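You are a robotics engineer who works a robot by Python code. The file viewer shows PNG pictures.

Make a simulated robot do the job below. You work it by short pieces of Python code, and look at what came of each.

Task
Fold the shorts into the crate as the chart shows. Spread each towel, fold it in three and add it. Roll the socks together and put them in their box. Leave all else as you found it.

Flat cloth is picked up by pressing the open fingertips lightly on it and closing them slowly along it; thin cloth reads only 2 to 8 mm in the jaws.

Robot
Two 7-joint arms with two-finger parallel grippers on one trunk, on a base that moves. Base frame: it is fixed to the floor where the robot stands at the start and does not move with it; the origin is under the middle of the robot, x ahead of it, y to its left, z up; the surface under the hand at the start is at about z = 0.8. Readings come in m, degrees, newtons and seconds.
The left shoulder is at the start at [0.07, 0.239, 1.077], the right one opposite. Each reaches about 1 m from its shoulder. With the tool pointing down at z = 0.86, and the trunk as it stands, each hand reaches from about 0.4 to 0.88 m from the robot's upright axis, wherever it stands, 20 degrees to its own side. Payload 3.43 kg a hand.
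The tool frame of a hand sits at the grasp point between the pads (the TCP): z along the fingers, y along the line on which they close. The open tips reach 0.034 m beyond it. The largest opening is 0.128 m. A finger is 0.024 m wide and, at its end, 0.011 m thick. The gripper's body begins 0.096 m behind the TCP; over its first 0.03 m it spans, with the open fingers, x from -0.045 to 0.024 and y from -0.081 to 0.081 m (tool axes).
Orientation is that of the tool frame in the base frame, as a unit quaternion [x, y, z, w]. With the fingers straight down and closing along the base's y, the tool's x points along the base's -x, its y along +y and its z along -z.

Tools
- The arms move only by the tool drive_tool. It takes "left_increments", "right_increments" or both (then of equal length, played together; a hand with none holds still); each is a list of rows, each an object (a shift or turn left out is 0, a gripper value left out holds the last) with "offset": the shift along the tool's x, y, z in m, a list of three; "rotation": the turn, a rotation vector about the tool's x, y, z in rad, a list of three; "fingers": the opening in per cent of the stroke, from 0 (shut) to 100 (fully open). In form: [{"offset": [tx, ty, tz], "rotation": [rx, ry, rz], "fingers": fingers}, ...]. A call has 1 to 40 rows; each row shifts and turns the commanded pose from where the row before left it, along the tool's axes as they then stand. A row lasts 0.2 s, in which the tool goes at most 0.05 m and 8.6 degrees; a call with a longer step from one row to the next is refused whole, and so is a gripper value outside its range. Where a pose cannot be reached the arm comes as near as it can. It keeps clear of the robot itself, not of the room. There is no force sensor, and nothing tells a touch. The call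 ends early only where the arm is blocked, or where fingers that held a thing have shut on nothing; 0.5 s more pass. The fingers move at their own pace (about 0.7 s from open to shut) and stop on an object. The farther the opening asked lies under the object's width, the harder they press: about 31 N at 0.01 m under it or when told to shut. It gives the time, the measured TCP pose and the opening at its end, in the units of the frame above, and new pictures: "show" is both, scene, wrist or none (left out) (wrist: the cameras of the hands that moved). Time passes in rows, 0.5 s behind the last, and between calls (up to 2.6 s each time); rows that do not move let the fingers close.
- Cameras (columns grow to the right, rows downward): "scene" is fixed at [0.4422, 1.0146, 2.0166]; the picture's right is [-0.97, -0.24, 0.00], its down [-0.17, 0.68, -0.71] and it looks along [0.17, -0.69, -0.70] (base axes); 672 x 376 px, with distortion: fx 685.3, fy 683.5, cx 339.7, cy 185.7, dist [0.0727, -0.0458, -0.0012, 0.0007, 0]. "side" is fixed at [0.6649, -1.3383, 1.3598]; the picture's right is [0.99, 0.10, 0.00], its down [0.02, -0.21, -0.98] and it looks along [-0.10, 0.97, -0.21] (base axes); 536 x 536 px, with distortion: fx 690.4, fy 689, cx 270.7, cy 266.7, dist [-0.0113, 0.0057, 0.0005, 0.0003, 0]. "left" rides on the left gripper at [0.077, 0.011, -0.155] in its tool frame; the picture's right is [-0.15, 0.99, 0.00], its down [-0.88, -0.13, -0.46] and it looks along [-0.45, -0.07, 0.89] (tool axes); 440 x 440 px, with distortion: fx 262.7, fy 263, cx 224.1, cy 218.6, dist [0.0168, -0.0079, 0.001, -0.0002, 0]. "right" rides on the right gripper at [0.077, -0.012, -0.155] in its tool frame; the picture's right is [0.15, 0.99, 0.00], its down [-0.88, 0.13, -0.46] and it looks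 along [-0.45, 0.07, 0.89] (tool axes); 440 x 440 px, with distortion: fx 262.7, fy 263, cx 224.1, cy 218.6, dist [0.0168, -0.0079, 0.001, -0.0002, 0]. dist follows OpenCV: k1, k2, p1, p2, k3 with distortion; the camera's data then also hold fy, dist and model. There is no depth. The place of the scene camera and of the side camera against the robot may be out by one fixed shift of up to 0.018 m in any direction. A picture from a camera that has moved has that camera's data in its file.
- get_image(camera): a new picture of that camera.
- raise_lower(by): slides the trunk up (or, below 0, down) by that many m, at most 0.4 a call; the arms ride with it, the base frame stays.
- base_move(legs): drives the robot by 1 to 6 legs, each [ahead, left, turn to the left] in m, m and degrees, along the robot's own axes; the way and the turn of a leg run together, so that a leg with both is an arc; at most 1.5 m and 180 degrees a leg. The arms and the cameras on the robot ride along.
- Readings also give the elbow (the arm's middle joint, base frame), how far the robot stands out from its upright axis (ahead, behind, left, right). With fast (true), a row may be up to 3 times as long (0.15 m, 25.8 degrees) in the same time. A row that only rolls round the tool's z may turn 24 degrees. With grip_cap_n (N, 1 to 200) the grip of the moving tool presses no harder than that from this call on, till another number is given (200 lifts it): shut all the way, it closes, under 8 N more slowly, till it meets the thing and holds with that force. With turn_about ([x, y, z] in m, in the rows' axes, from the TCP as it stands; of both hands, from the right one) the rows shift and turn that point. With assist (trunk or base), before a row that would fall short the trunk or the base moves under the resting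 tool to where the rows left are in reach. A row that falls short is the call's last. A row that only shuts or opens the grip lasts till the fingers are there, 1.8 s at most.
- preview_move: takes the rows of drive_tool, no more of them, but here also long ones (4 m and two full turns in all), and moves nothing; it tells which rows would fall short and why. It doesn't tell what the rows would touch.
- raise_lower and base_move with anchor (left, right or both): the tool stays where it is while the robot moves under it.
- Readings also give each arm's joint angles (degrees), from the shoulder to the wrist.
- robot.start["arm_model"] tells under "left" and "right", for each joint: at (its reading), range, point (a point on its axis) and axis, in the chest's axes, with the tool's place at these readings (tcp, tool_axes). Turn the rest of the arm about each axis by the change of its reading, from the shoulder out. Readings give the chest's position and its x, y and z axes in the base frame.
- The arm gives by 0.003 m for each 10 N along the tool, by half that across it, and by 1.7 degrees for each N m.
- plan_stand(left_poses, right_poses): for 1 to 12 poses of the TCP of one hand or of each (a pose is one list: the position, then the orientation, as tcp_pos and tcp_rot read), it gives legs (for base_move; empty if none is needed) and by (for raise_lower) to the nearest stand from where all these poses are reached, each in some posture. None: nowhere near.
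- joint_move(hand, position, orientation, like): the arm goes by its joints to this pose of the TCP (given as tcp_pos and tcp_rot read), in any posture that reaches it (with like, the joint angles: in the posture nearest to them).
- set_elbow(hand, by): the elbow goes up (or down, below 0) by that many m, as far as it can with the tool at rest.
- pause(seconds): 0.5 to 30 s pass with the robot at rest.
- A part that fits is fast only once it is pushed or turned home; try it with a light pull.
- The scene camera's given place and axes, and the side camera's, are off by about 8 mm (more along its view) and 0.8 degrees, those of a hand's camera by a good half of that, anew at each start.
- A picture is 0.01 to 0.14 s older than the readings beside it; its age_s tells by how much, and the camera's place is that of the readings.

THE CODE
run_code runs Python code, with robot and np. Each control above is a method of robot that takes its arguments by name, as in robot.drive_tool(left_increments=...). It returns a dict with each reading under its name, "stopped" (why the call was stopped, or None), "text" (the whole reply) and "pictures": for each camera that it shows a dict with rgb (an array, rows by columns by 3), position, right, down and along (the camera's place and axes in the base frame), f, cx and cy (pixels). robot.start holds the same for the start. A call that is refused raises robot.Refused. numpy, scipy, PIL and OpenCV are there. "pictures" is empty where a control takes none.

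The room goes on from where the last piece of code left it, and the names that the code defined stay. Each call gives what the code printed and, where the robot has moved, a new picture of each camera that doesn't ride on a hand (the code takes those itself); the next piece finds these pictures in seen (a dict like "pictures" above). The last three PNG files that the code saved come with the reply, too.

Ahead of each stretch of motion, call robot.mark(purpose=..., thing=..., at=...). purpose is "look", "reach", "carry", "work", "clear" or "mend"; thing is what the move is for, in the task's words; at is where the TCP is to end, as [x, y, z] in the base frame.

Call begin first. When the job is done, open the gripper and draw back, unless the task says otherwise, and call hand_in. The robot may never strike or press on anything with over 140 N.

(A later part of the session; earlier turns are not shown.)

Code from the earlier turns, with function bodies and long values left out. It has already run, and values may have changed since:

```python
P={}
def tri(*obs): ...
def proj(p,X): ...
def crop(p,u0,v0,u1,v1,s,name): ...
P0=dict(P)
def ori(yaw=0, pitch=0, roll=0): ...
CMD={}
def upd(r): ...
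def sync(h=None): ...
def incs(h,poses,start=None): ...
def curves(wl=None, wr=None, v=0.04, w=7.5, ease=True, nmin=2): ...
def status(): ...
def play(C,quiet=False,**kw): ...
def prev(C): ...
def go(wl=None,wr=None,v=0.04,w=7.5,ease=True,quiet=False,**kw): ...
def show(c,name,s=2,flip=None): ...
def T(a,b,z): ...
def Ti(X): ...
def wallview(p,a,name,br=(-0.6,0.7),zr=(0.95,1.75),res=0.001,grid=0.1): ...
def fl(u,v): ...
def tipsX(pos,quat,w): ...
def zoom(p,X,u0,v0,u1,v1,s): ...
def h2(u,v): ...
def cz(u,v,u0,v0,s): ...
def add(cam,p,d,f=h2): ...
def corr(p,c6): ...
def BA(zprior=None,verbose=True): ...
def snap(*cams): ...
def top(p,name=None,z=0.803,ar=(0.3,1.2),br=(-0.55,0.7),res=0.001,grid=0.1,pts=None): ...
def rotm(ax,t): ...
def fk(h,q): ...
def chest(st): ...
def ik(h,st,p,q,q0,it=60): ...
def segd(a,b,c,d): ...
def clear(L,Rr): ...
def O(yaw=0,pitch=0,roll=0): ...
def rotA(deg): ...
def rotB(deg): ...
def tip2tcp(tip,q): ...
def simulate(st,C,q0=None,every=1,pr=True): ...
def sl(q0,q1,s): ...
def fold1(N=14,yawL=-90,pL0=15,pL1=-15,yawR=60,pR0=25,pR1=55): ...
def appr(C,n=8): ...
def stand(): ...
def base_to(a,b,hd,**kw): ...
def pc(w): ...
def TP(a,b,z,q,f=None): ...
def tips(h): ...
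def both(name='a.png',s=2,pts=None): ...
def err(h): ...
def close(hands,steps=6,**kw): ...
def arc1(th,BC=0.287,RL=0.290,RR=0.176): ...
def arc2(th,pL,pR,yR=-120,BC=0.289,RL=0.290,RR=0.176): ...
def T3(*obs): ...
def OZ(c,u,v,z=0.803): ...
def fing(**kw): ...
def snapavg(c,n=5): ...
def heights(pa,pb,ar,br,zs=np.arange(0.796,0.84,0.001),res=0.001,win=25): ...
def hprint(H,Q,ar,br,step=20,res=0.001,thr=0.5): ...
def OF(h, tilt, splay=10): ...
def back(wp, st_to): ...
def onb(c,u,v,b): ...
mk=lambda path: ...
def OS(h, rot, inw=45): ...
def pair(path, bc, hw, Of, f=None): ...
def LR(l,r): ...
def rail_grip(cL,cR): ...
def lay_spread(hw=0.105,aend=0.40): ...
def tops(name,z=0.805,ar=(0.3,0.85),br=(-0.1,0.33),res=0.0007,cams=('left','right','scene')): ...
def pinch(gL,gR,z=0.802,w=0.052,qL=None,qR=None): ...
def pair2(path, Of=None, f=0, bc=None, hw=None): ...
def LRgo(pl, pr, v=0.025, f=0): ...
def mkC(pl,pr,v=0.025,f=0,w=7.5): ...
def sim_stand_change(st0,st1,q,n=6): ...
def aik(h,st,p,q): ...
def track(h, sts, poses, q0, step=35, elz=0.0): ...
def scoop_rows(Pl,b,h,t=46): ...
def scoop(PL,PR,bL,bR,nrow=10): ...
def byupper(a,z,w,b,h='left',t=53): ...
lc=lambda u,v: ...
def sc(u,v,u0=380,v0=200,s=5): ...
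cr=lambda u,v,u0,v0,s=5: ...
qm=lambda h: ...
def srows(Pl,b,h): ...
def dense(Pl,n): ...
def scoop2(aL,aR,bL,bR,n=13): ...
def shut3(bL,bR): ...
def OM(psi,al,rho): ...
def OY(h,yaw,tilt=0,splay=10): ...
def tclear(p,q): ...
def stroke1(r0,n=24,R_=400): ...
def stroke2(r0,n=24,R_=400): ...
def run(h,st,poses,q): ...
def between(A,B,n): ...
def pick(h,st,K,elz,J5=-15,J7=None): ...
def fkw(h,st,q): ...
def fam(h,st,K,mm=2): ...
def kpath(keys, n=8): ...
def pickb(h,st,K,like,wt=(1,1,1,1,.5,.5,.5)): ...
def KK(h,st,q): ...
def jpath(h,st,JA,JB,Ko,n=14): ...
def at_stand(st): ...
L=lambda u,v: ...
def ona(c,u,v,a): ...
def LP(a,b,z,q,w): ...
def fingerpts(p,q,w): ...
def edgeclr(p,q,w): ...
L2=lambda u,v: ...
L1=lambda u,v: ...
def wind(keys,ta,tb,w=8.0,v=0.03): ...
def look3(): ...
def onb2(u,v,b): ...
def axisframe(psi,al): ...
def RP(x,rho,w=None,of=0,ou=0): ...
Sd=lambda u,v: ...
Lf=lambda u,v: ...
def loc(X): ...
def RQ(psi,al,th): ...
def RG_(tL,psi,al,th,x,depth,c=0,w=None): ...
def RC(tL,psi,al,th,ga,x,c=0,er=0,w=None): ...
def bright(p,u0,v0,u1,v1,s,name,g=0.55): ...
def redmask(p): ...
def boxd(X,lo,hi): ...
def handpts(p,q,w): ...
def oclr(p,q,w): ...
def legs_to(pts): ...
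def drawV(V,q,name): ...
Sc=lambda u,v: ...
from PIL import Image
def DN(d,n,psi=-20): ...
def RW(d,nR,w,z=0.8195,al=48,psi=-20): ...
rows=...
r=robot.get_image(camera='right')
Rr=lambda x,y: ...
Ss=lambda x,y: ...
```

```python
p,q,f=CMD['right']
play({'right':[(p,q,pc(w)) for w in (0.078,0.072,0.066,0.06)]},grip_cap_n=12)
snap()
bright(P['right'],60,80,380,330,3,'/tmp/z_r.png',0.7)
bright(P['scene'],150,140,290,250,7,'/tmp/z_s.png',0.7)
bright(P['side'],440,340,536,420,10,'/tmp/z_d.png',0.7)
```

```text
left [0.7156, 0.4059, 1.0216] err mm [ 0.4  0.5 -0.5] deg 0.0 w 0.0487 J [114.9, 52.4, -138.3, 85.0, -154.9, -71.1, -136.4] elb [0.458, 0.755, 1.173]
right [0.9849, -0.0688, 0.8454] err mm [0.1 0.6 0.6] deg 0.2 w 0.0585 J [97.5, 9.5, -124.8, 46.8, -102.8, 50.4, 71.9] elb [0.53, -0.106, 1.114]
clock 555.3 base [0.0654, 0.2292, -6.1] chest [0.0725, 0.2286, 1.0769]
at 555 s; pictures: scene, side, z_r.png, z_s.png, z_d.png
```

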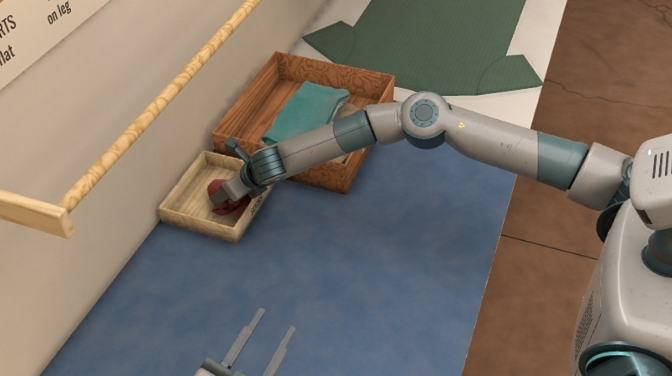

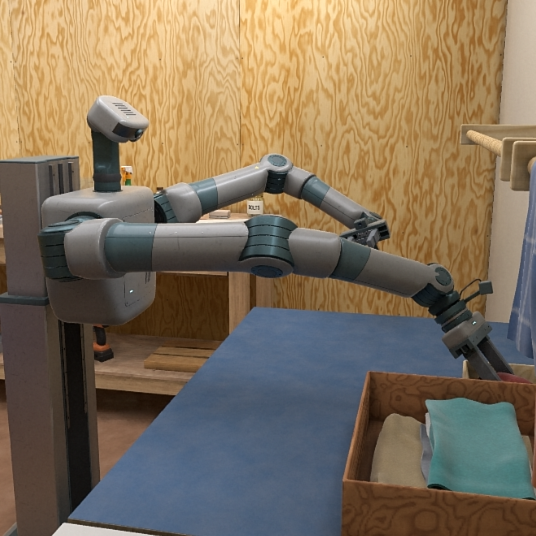

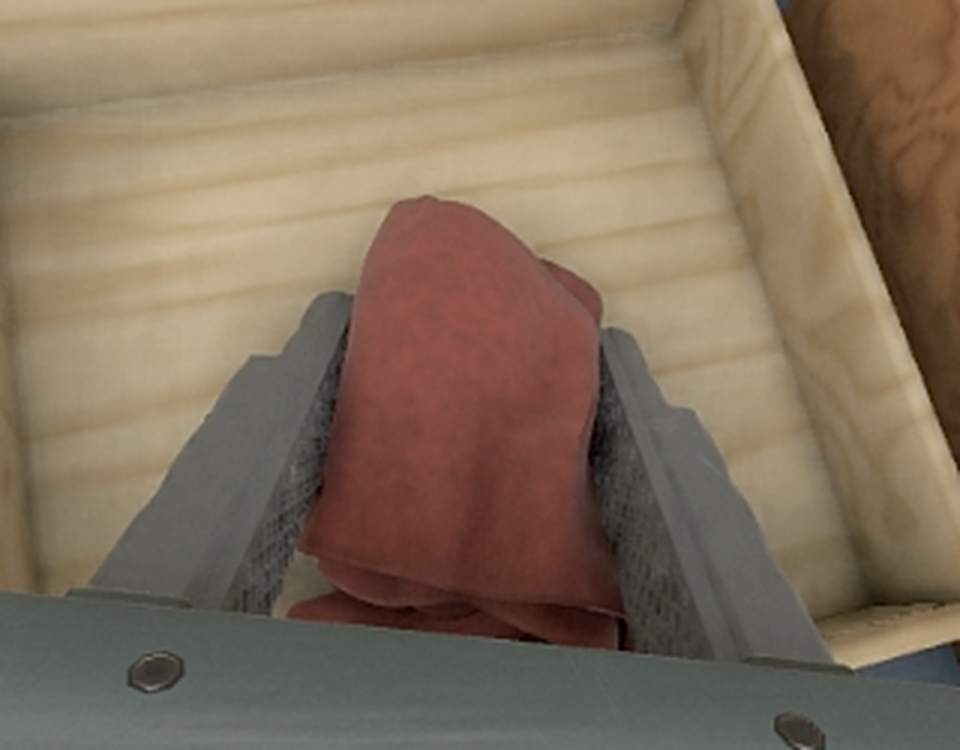

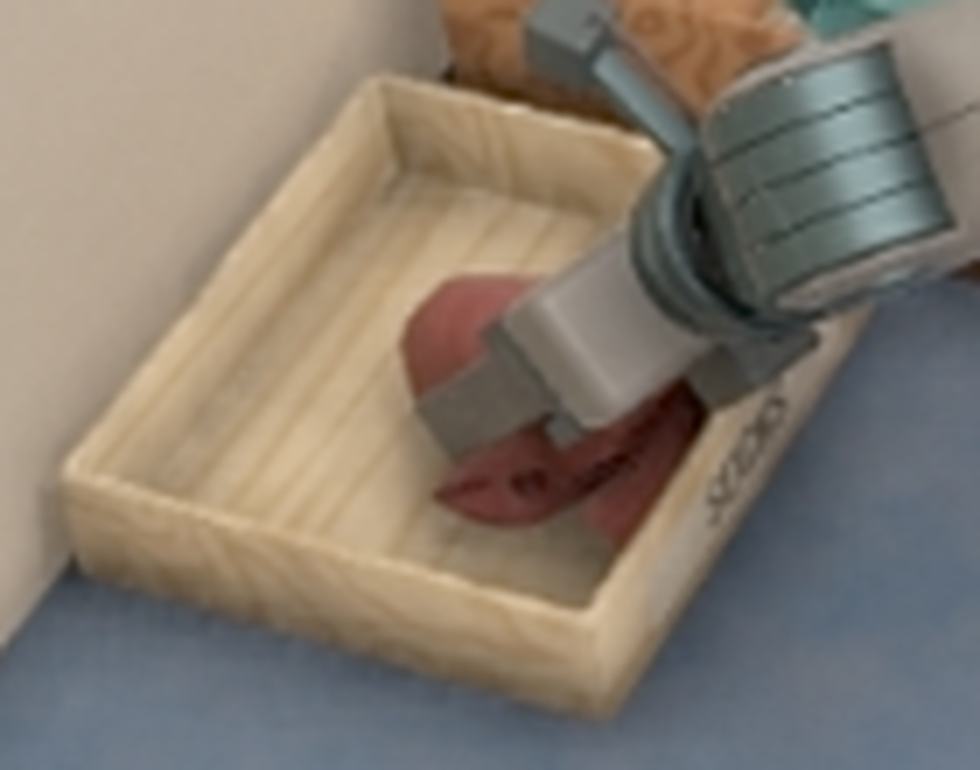

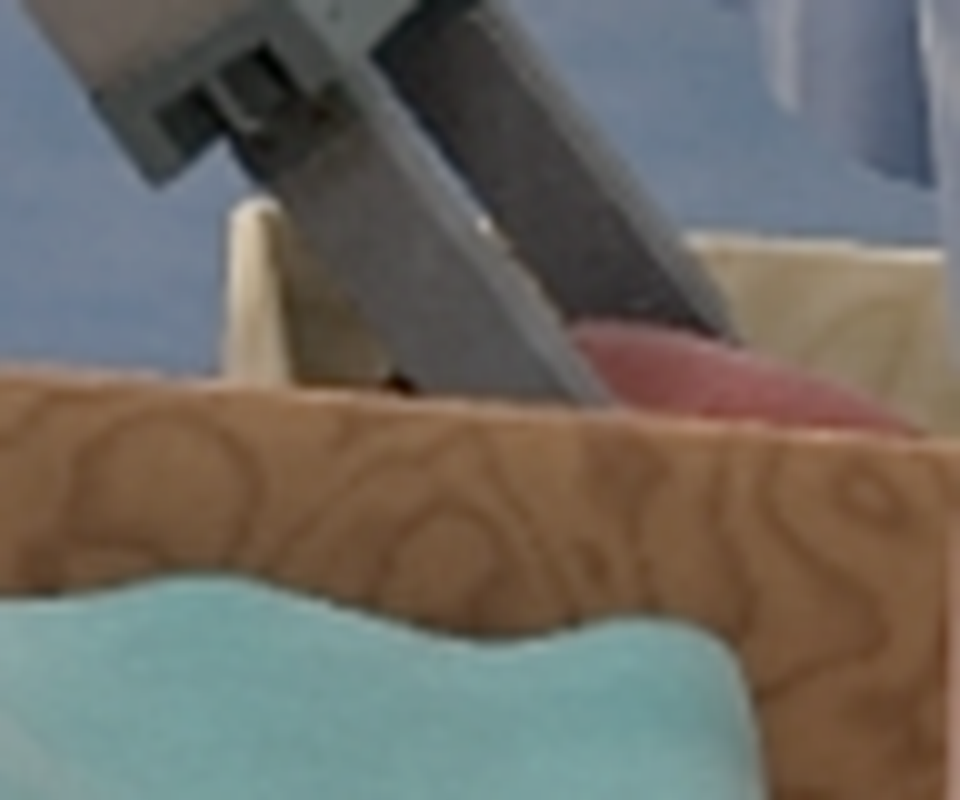

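```python
p,q,f=CMD['right']
robot.mark(purpose='clear',thing='sock roll',at=[float(x) for x in p])
play({'right':[(p,q,pc(w)) for w in (0.068,0.078,0.09,0.10)]})
snap()
bright(P['right'],60,80,380,330,3,'/tmp/z_r.png',0.7)
bright(P['scene'],150,140,290,250,7,'/tmp/z_s.png',0.7)
top(P['right'],'/tmp/t_r.png',z=0.83,ar=(0.88,1.14),br=(-0.1,0.18),res=0.0003,grid=0.02);
```

```text
left [0.7157, 0.4059, 1.0216] err mm [ 0.5  0.5 -0.5] deg 0.0 w 0.0487 J [114.9, 52.4, -138.3, 85.0, -154.9, -71.1, -136.4] elb [0.458, 0.755, 1.173]
right [0.9854, -0.0688, 0.8446] err mm [ 0.6  0.6 -0.2] deg 0.3 w 0.0997 J [97.4, 9.5, -124.9, 46.9, -103.1, 50.2, 72.4] elb [0.531, -0.106, 1.114]
clock 556.7 base [0.0654, 0.2292, -6.1] chest [0.0726, 0.2286, 1.0769]
at 557 s; pictures: scene, side, z_r.png, z_s.png, t_r.png
```

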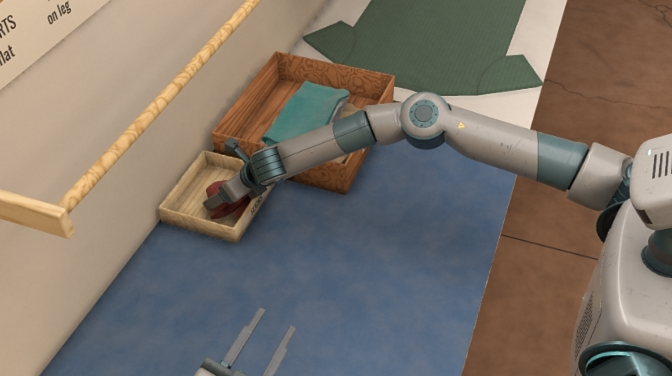

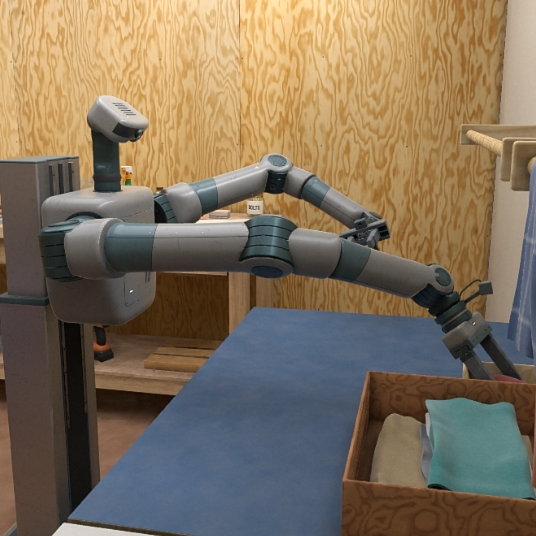

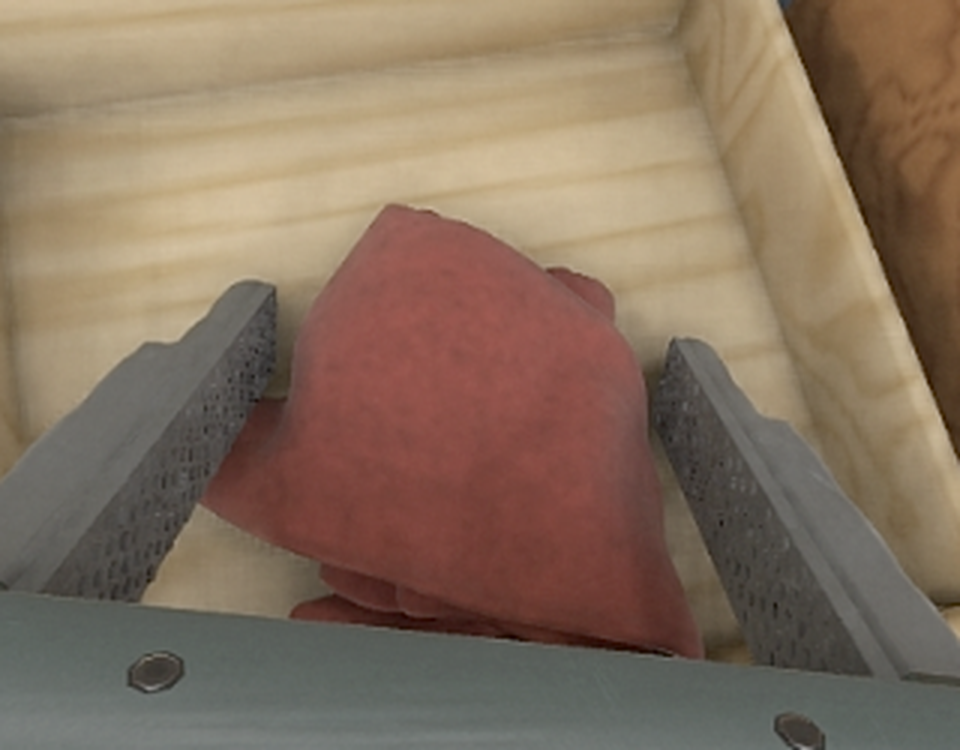

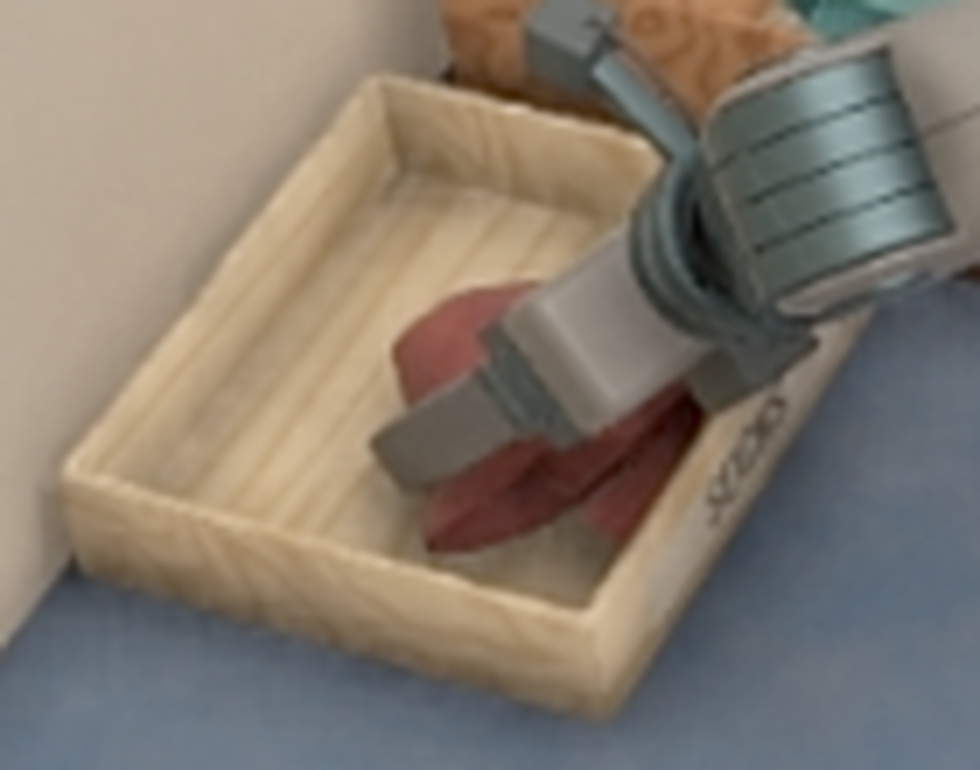

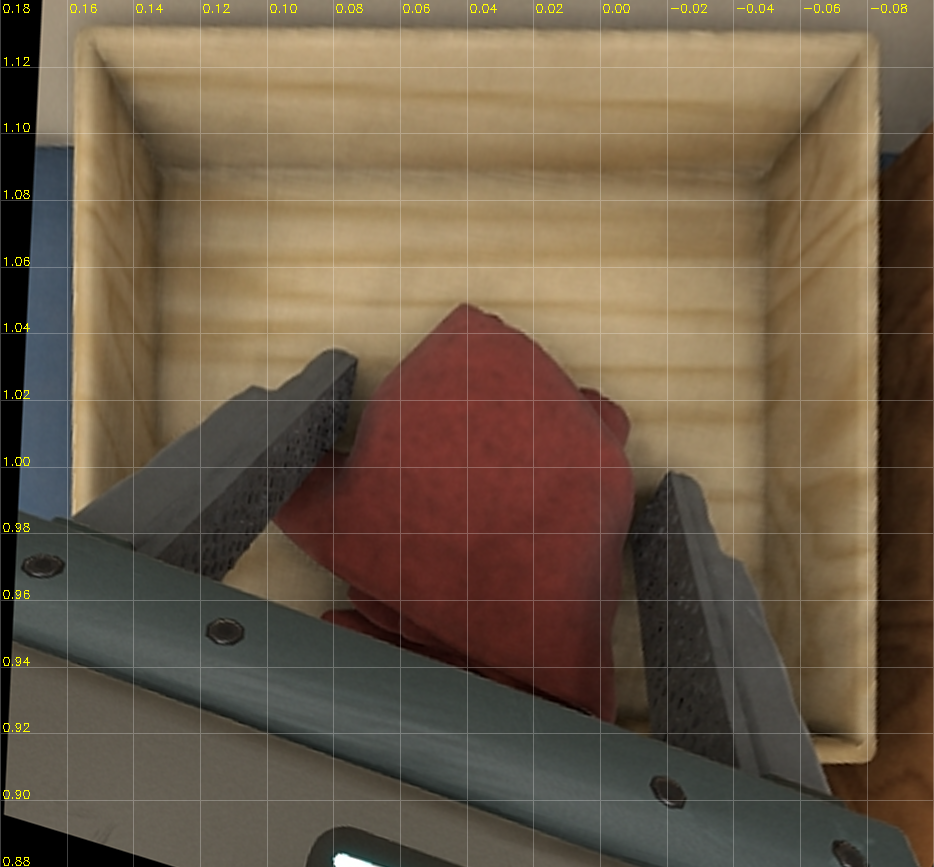

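```python
t=tips('right');print(t)
q=OM(-20,48,0)
W=[TP(t[0]-0.002,t[1],0.87,q,pc(0.10)),TP(0.965,0.035,0.905,OM(-20,43,0),pc(0.10)),TP(0.90,0.06,0.915,OM(-20,32,0),pc(0.10))]
robot.mark(purpose='clear',thing='sock roll',at=[float(x) for x in W[-1][0]])
C=curves(None,W,v=0.03)
print([min(oclr(p,o,0.10).items(),key=lambda x:x[1]) for p,o,f in C['right']])
simulate(stand(),C,every=3);r=prev(C)
assert 'every row is in reach' in r['text']
play(C)
snap()
bright(P['right'],120,90,320,270,5,'/tmp/z_r.png',0.6)
bright(P['scene'],150,140,290,250,7,'/tmp/z_s.png',0.6)
top(P['right'],'/tmp/t_r.png',z=0.83,ar=(0.88,1.14),br=(-0.1,0.18),res=0.0003,grid=0.02);
```

```text
[1.0085 0.0301 0.8195]
[('floor', 0.021), ('right', 0.032), ('right', 0.044), ('near', 0.046), ('near', 0.048), ('near', 0.052), ('near', 0.053)]
0  l e0.000 [ 114   51 -138   83 -154  -72 -136] el[0.38 0.8  1.17] r e0.000 [  97    8 -123   42 -100   51   67] el[ 0.53 -0.04  1.11] clr 0.330
3  l e0.000 [ 114   51 -138   83 -154  -72 -136] el[0.38 0.8  1.17] r e0.000 [ 108   14 -128   65 -109   54   85] el[ 0.52 -0.08  1.19] clr 0.305
6  l e0.000 [ 114   51 -138   83 -154  -72 -136] el[0.38 0.8  1.17] r e0.000 [ 114   15 -133   89 -129   63  114] el[ 0.5  -0.09  1.23] clr 0.249
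7 rows: every row is in reach
left [0.7159, 0.4059, 1.0215] err mm [ 0.7  0.5 -0.6] deg 0.0 w 0.0487 J [115.0, 52.3, -138.3, 84.9, -154.8, -71.2, -136.2] elb [0.458, 0.755, 1.172]
right [0.8748, -0.0248, 0.9329] err mm [-0.5  0.  -0.1] deg 0.3 w 0.0997 J [109.8, 19.5, -123.6, 91.6, -133.3, 70.1, 108.9] elb [0.492, -0.176, 1.198]
clock 558.8 base [0.0654, 0.2292, -6.1] chest [0.0723, 0.2285, 1.0753]
at 559 s; pictures: scene, side, z_r.png, z_s.png, t_r.png
```

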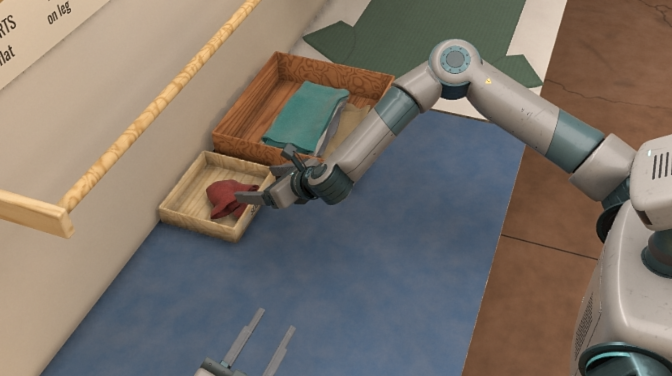

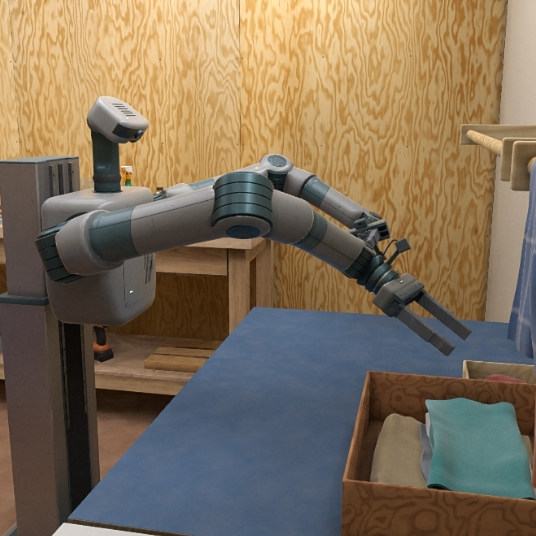

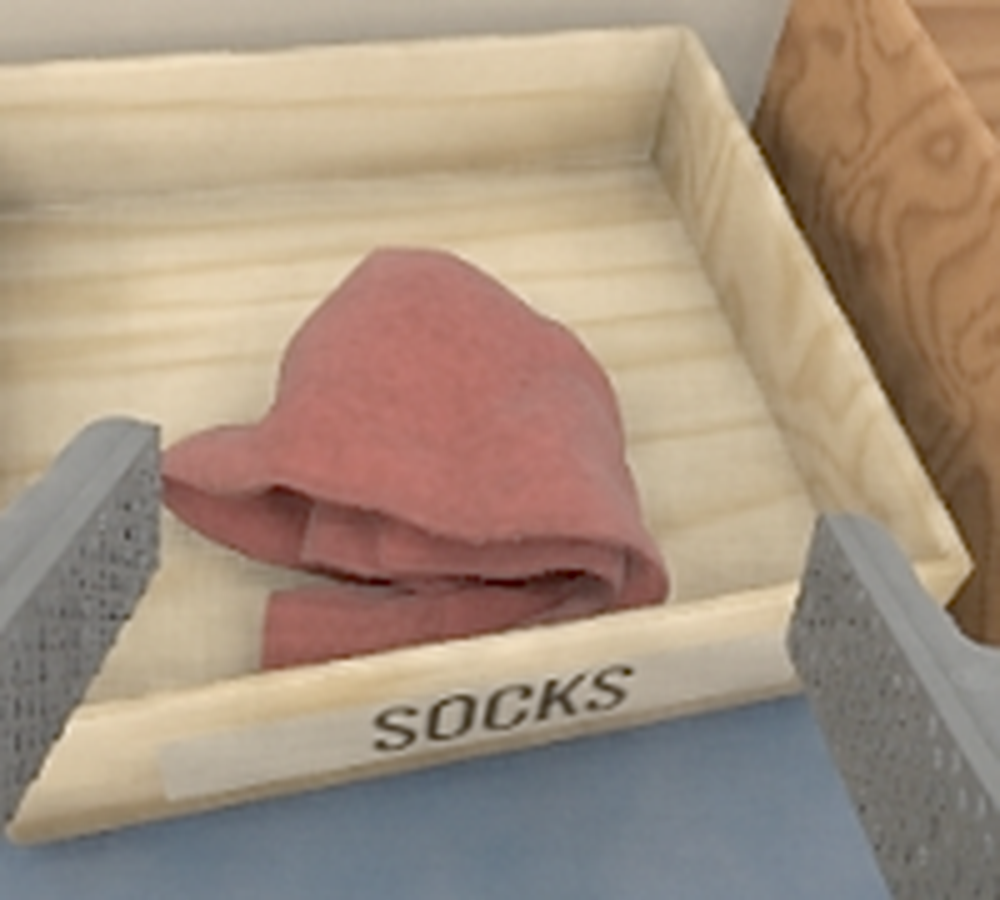

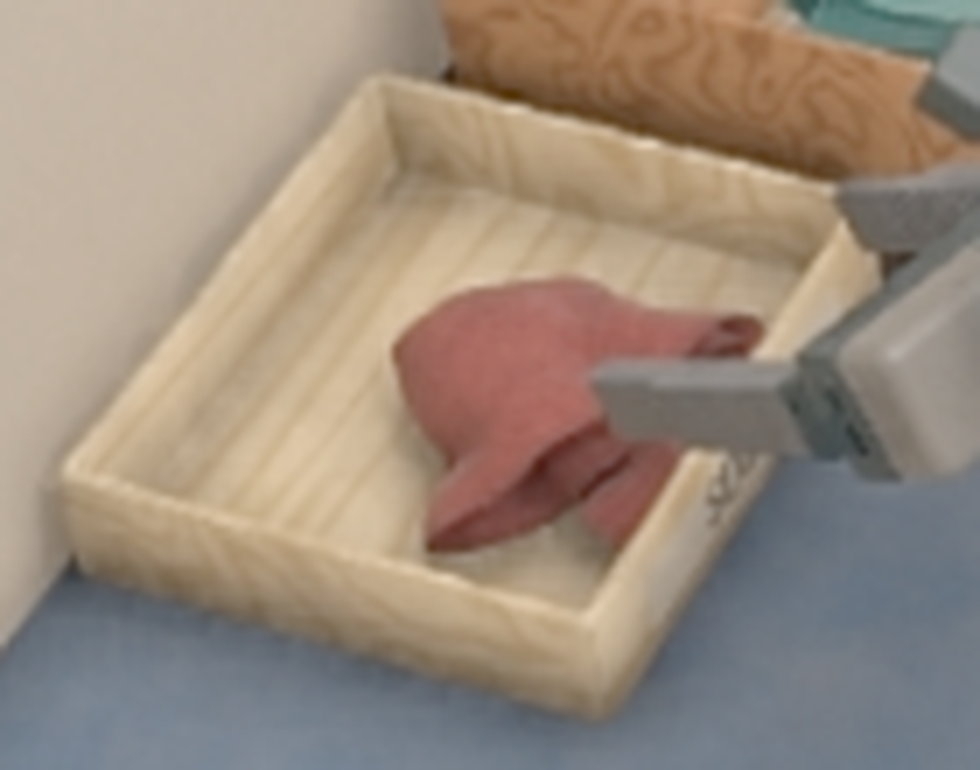

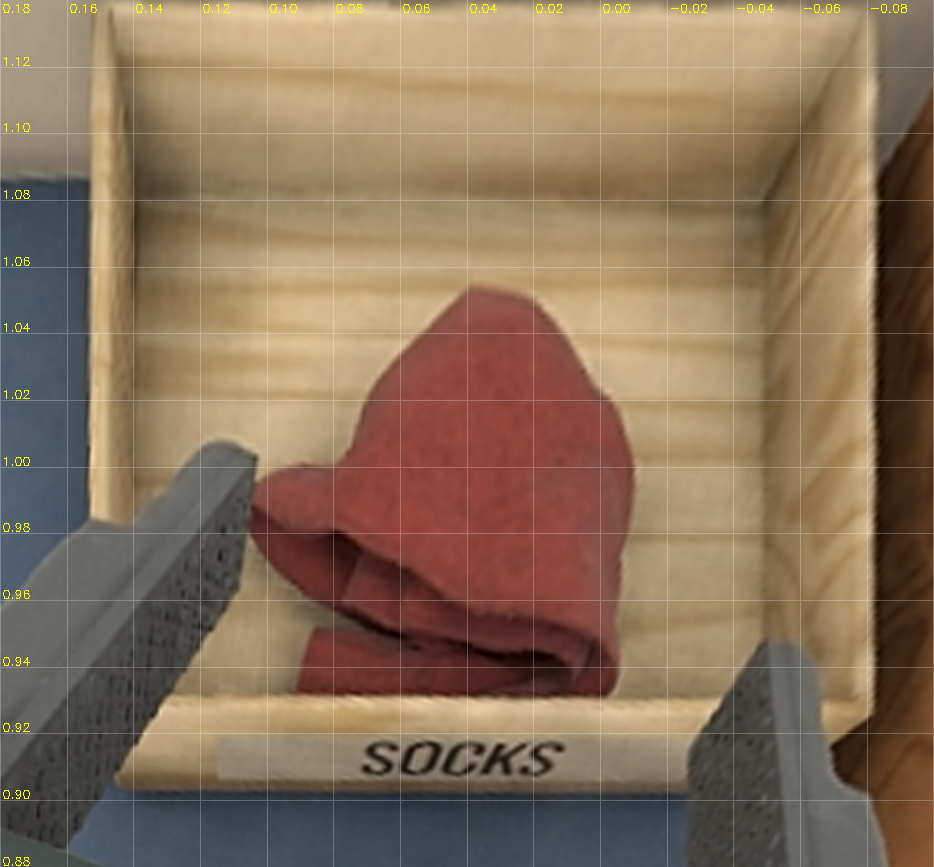

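```python
import cv2
def avg(c,n=12):
    A=np.mean([robot.get_image(camera=c)['pictures'][c]['rgb'].astype(float) for _ in range(n)],0);return A
A=avg('right');B=avg('scene')
def enh(A,u0,v0,u1,v1,s,name,lo=10,hi=170,g=0.75,sh=1.2):
    X=A[v0:v1,u0:u1].astype(np.float32)
    X=cv2.resize(X,None,fx=s,fy=s,interpolation=cv2.INTER_CUBIC)
    X=X+sh*(X-cv2.GaussianBlur(X,(0,0),s*1.2))
    X=np.clip((X-lo)/(hi-lo),0,1)**g
    Image.fromarray((X*255).astype(np.uint8)).save(name)
enh(A,145,160,265,235,10,'/tmp/e_r.png',0,170)
enh(B,198,174,268,226,16,'/tmp/e_s.png',0,160)
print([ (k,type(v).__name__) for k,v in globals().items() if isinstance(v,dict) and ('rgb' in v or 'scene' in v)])
```

```text
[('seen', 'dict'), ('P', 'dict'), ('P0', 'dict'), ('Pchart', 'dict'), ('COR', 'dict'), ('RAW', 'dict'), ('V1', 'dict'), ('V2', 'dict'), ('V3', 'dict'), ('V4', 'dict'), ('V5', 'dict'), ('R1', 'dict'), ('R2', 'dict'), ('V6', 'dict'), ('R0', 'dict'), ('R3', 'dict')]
at 559 s; pictures: e_r.png, e_s.png
```

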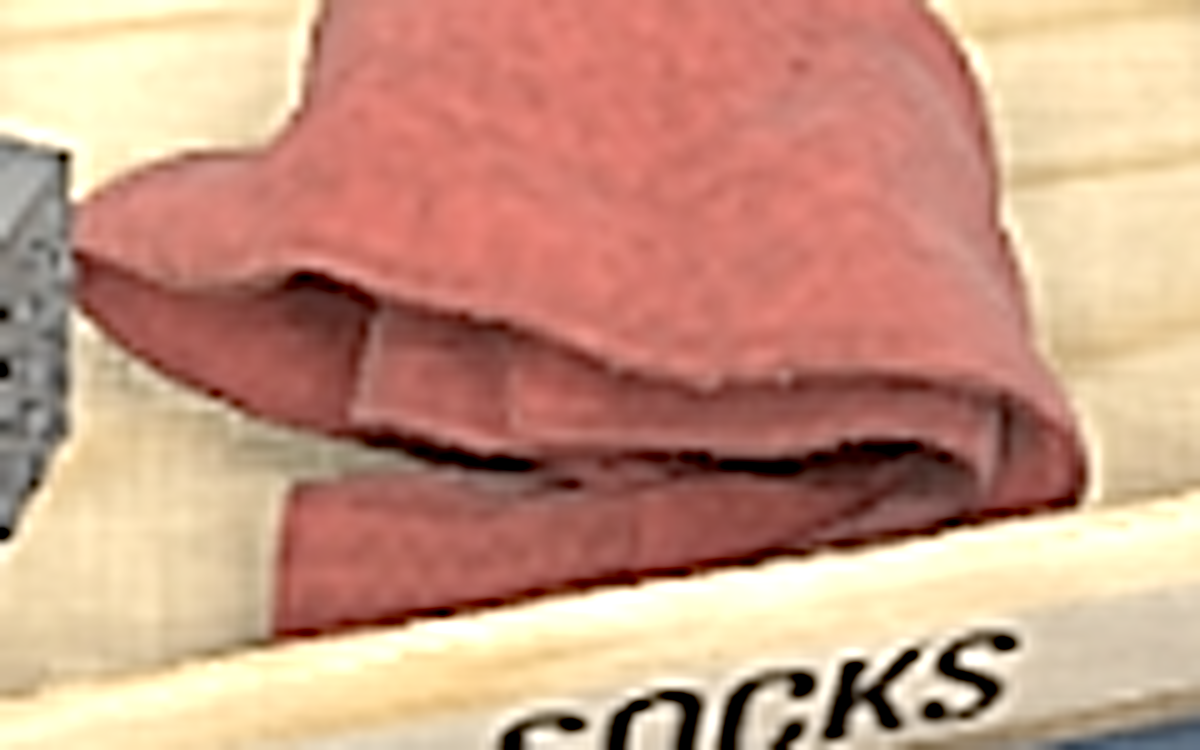

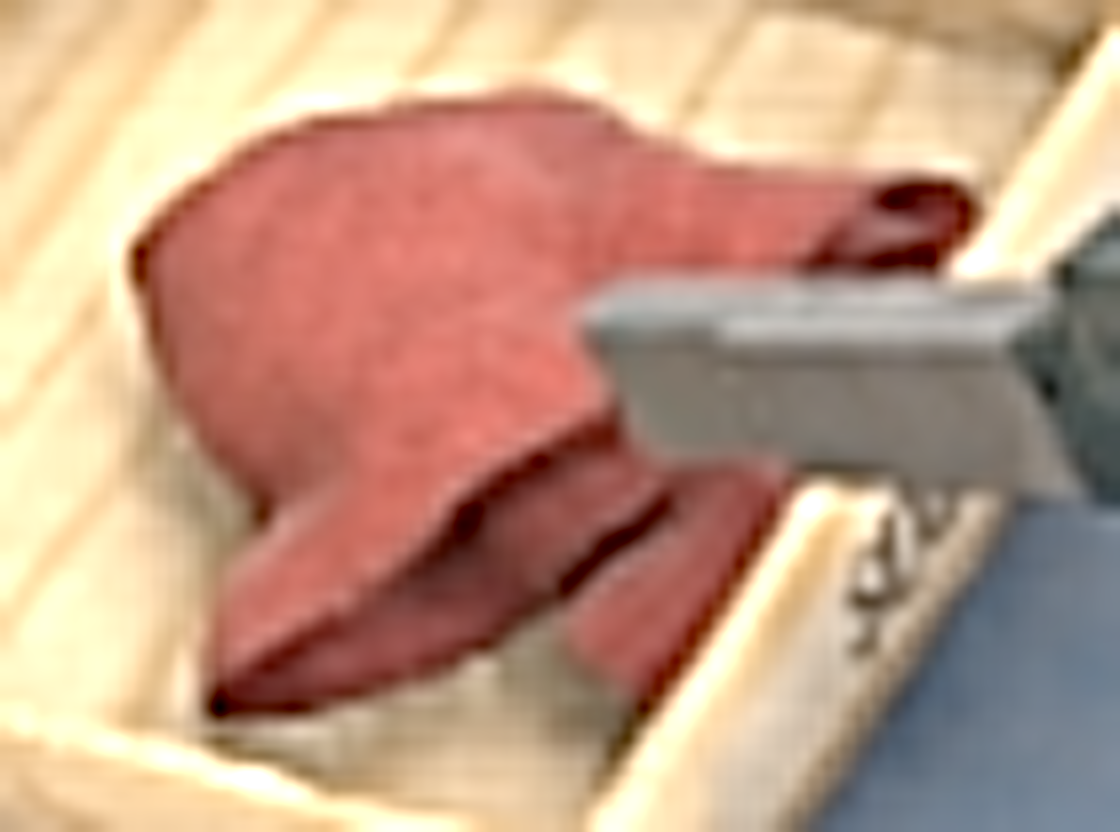

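```python
for k in ['P0','V1','V2','V3','V4','V5','V6','R0','R1','R2','R3']:
    v=globals()[k];print(k,list(v.keys())[:12])
top(P0['scene'],'/tmp/t0.png',z=0.803,ar=(0.3,1.2),br=(-0.55,0.7),res=0.001,grid=0.1);
ims=[]
for k in ['V1','V2','V3','V4','V5','V6','R0','R1','R2','R3']:
    v=globals()[k]
    if 'rgb' in v: ims.append((k,v['rgb']))
    else:
        for c in v: 
            if isinstance(v[c],dict) and 'rgb' in v[c] and c in('left','right'): ims.append((k+c,v[c]['rgb']))
print([k for k,_ in ims])
n=len(ims);cols=4;rows=(n+cols-1)//cols
M=Image.new('RGB',(cols*330,rows*330))
for i,(k,im) in enumerate(ims): M.paste(Image.fromarray(im).resize((330,330)),((i%cols)*330,(i//cols)*330))
M.save('/tmp/m.png')
```

```text
P0 ['scene', 'side', 'left', 'right']
V1 ['left', 'right', 'scene', 'side']
V2 ['left', 'right', 'scene', 'side']
V3 ['left', 'right', 'scene', 'side']
V4 ['left', 'right', 'scene', 'side']
V5 ['left', 'right', 'scene', 'side']
V6 ['left', 'right', 'scene', 'side']
R0 ['scene', 'side', 'left', 'right']
R1 ['scene', 'side', 'left', 'right']
R2 ['scene', 'side', 'left', 'right']
R3 ['scene', 'side', 'left', 'right']
['V1left', 'V1right', 'V2left', 'V2right', 'V3left', 'V3right', 'V4left', 'V4right', 'V5left', 'V5right', 'V6left', 'V6right', 'R0left', 'R0right', 'R1left', 'R1right', 'R2left', 'R2right', 'R3left', 'R3right']
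at 559 s; pictures: t0.png, m.png
```

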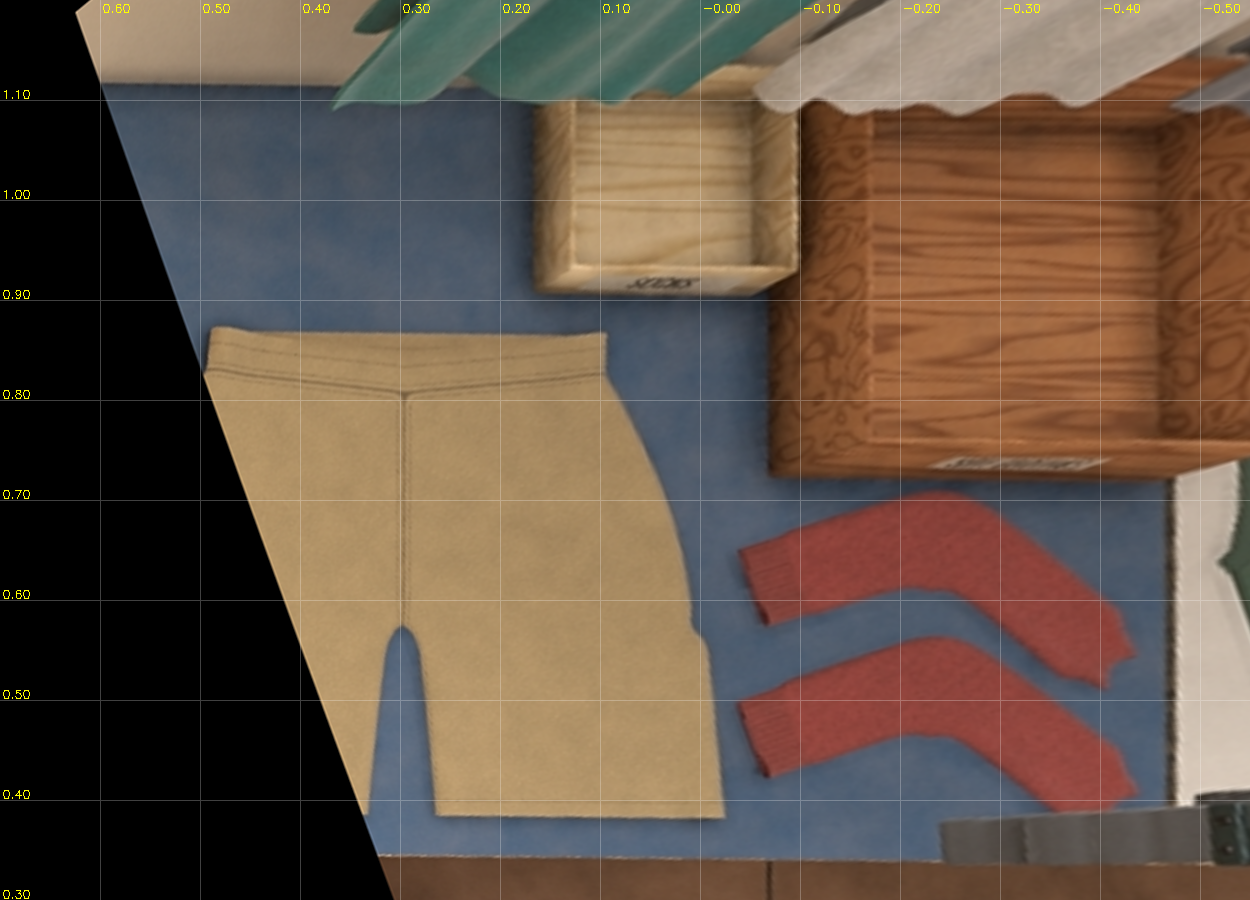

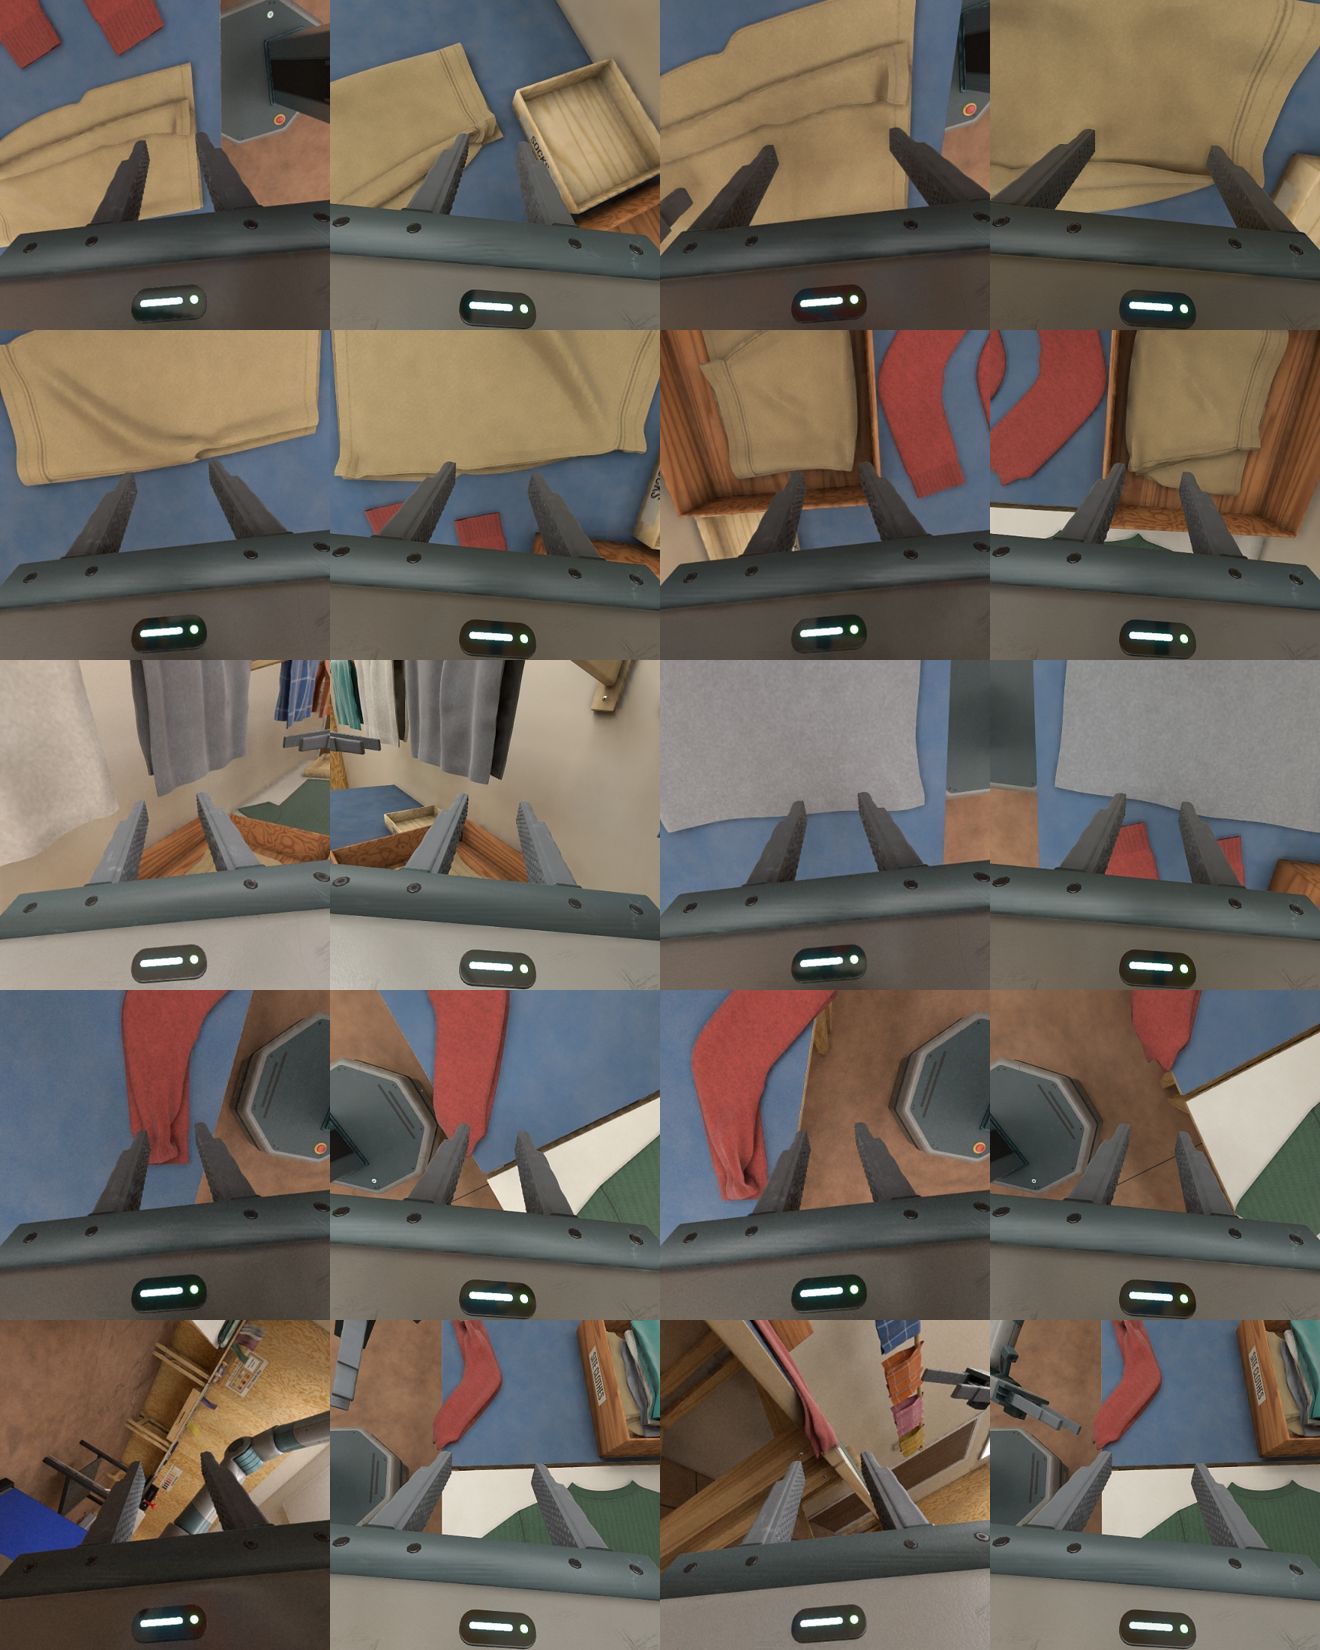

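```python
W=[TP(0.72,0.06,1.0,OM(0,35,0),pc(0.11))]
robot.mark(purpose='clear',thing='sock box (draw back, job done)',at=[float(x) for x in W[-1][0]])
C=curves(None,W,v=0.04)
print([min(oclr(p,o,0.11).items(),key=lambda x:x[1]) for p,o,f in C['right']])
_,worst,cm=simulate(stand(),C,every=2);r=prev(C)
assert 'every row is in reach' in r['text'] and cm>0.08
play(C)
snap()
A=avg('scene',6);B=avg('side',6)
Image.fromarray(np.hstack([P0['scene']['rgb'],A.astype(np.uint8)])).save('/tmp/cmp_s.png')
Image.fromarray(np.hstack([P0['side']['rgb'],B.astype(np.uint8)])).save('/tmp/cmp_d.png')
enh(A,150,40,410,250,5,'/tmp/e_s.png',0,220,0.8,0.6)
```

```text
[('near', 0.061), ('crate', 0.084), ('crate', 0.088), ('crate', 0.095), ('crate', 0.103), ('crate', 0.113), ('crate', 0.119)]
0  l e0.000 [ 114   51 -138   83 -154  -72 -136] el[0.38 0.8  1.17] r e0.000 [ 110   20 -124   93 -133   69  108] el[ 0.5  -0.13  1.2 ] clr 0.256
2  l e0.000 [ 114   51 -138   83 -154  -72 -136] el[0.38 0.8  1.17] r e0.000 [ 116   27 -123  108 -134   70  108] el[ 0.47 -0.17  1.23] clr 0.291
4  l e0.000 [ 114   51 -138   83 -154  -72 -136] el[0.38 0.8  1.17] r e0.000 [ 122   33 -123  120 -133   69  106] el[ 0.44 -0.21  1.26] clr 0.317
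6  l e0.000 [ 114   51 -138   83 -154  -72 -136] el[0.38 0.8  1.17] r e0.000 [ 126   37 -122  128 -131   68  103] el[ 0.41 -0.24  1.27] clr 0.334
7 rows: every row is in reach
left [0.7156, 0.4056, 1.0217] err mm [ 0.4  0.2 -0.4] deg 0.0 w 0.0487 J [114.8, 52.2, -138.3, 84.7, -154.8, -71.3, -136.3] elb [0.458, 0.755, 1.172]
right [0.6942, -0.0157, 1.0189] err mm [-0.4 -0.6 -0.6] deg 0.3 w 0.1095 J [126.9, 37.9, -122.0, 129.5, -131.3, 69.3, 103.9] elb [0.379, -0.288, 1.276]
clock 560.7 base [0.0654, 0.2292, -6.1] chest [0.0714, 0.2281, 1.0762]
at 561 s; pictures: scene, side, cmp_s.png, cmp_d.png, e_s.png
```

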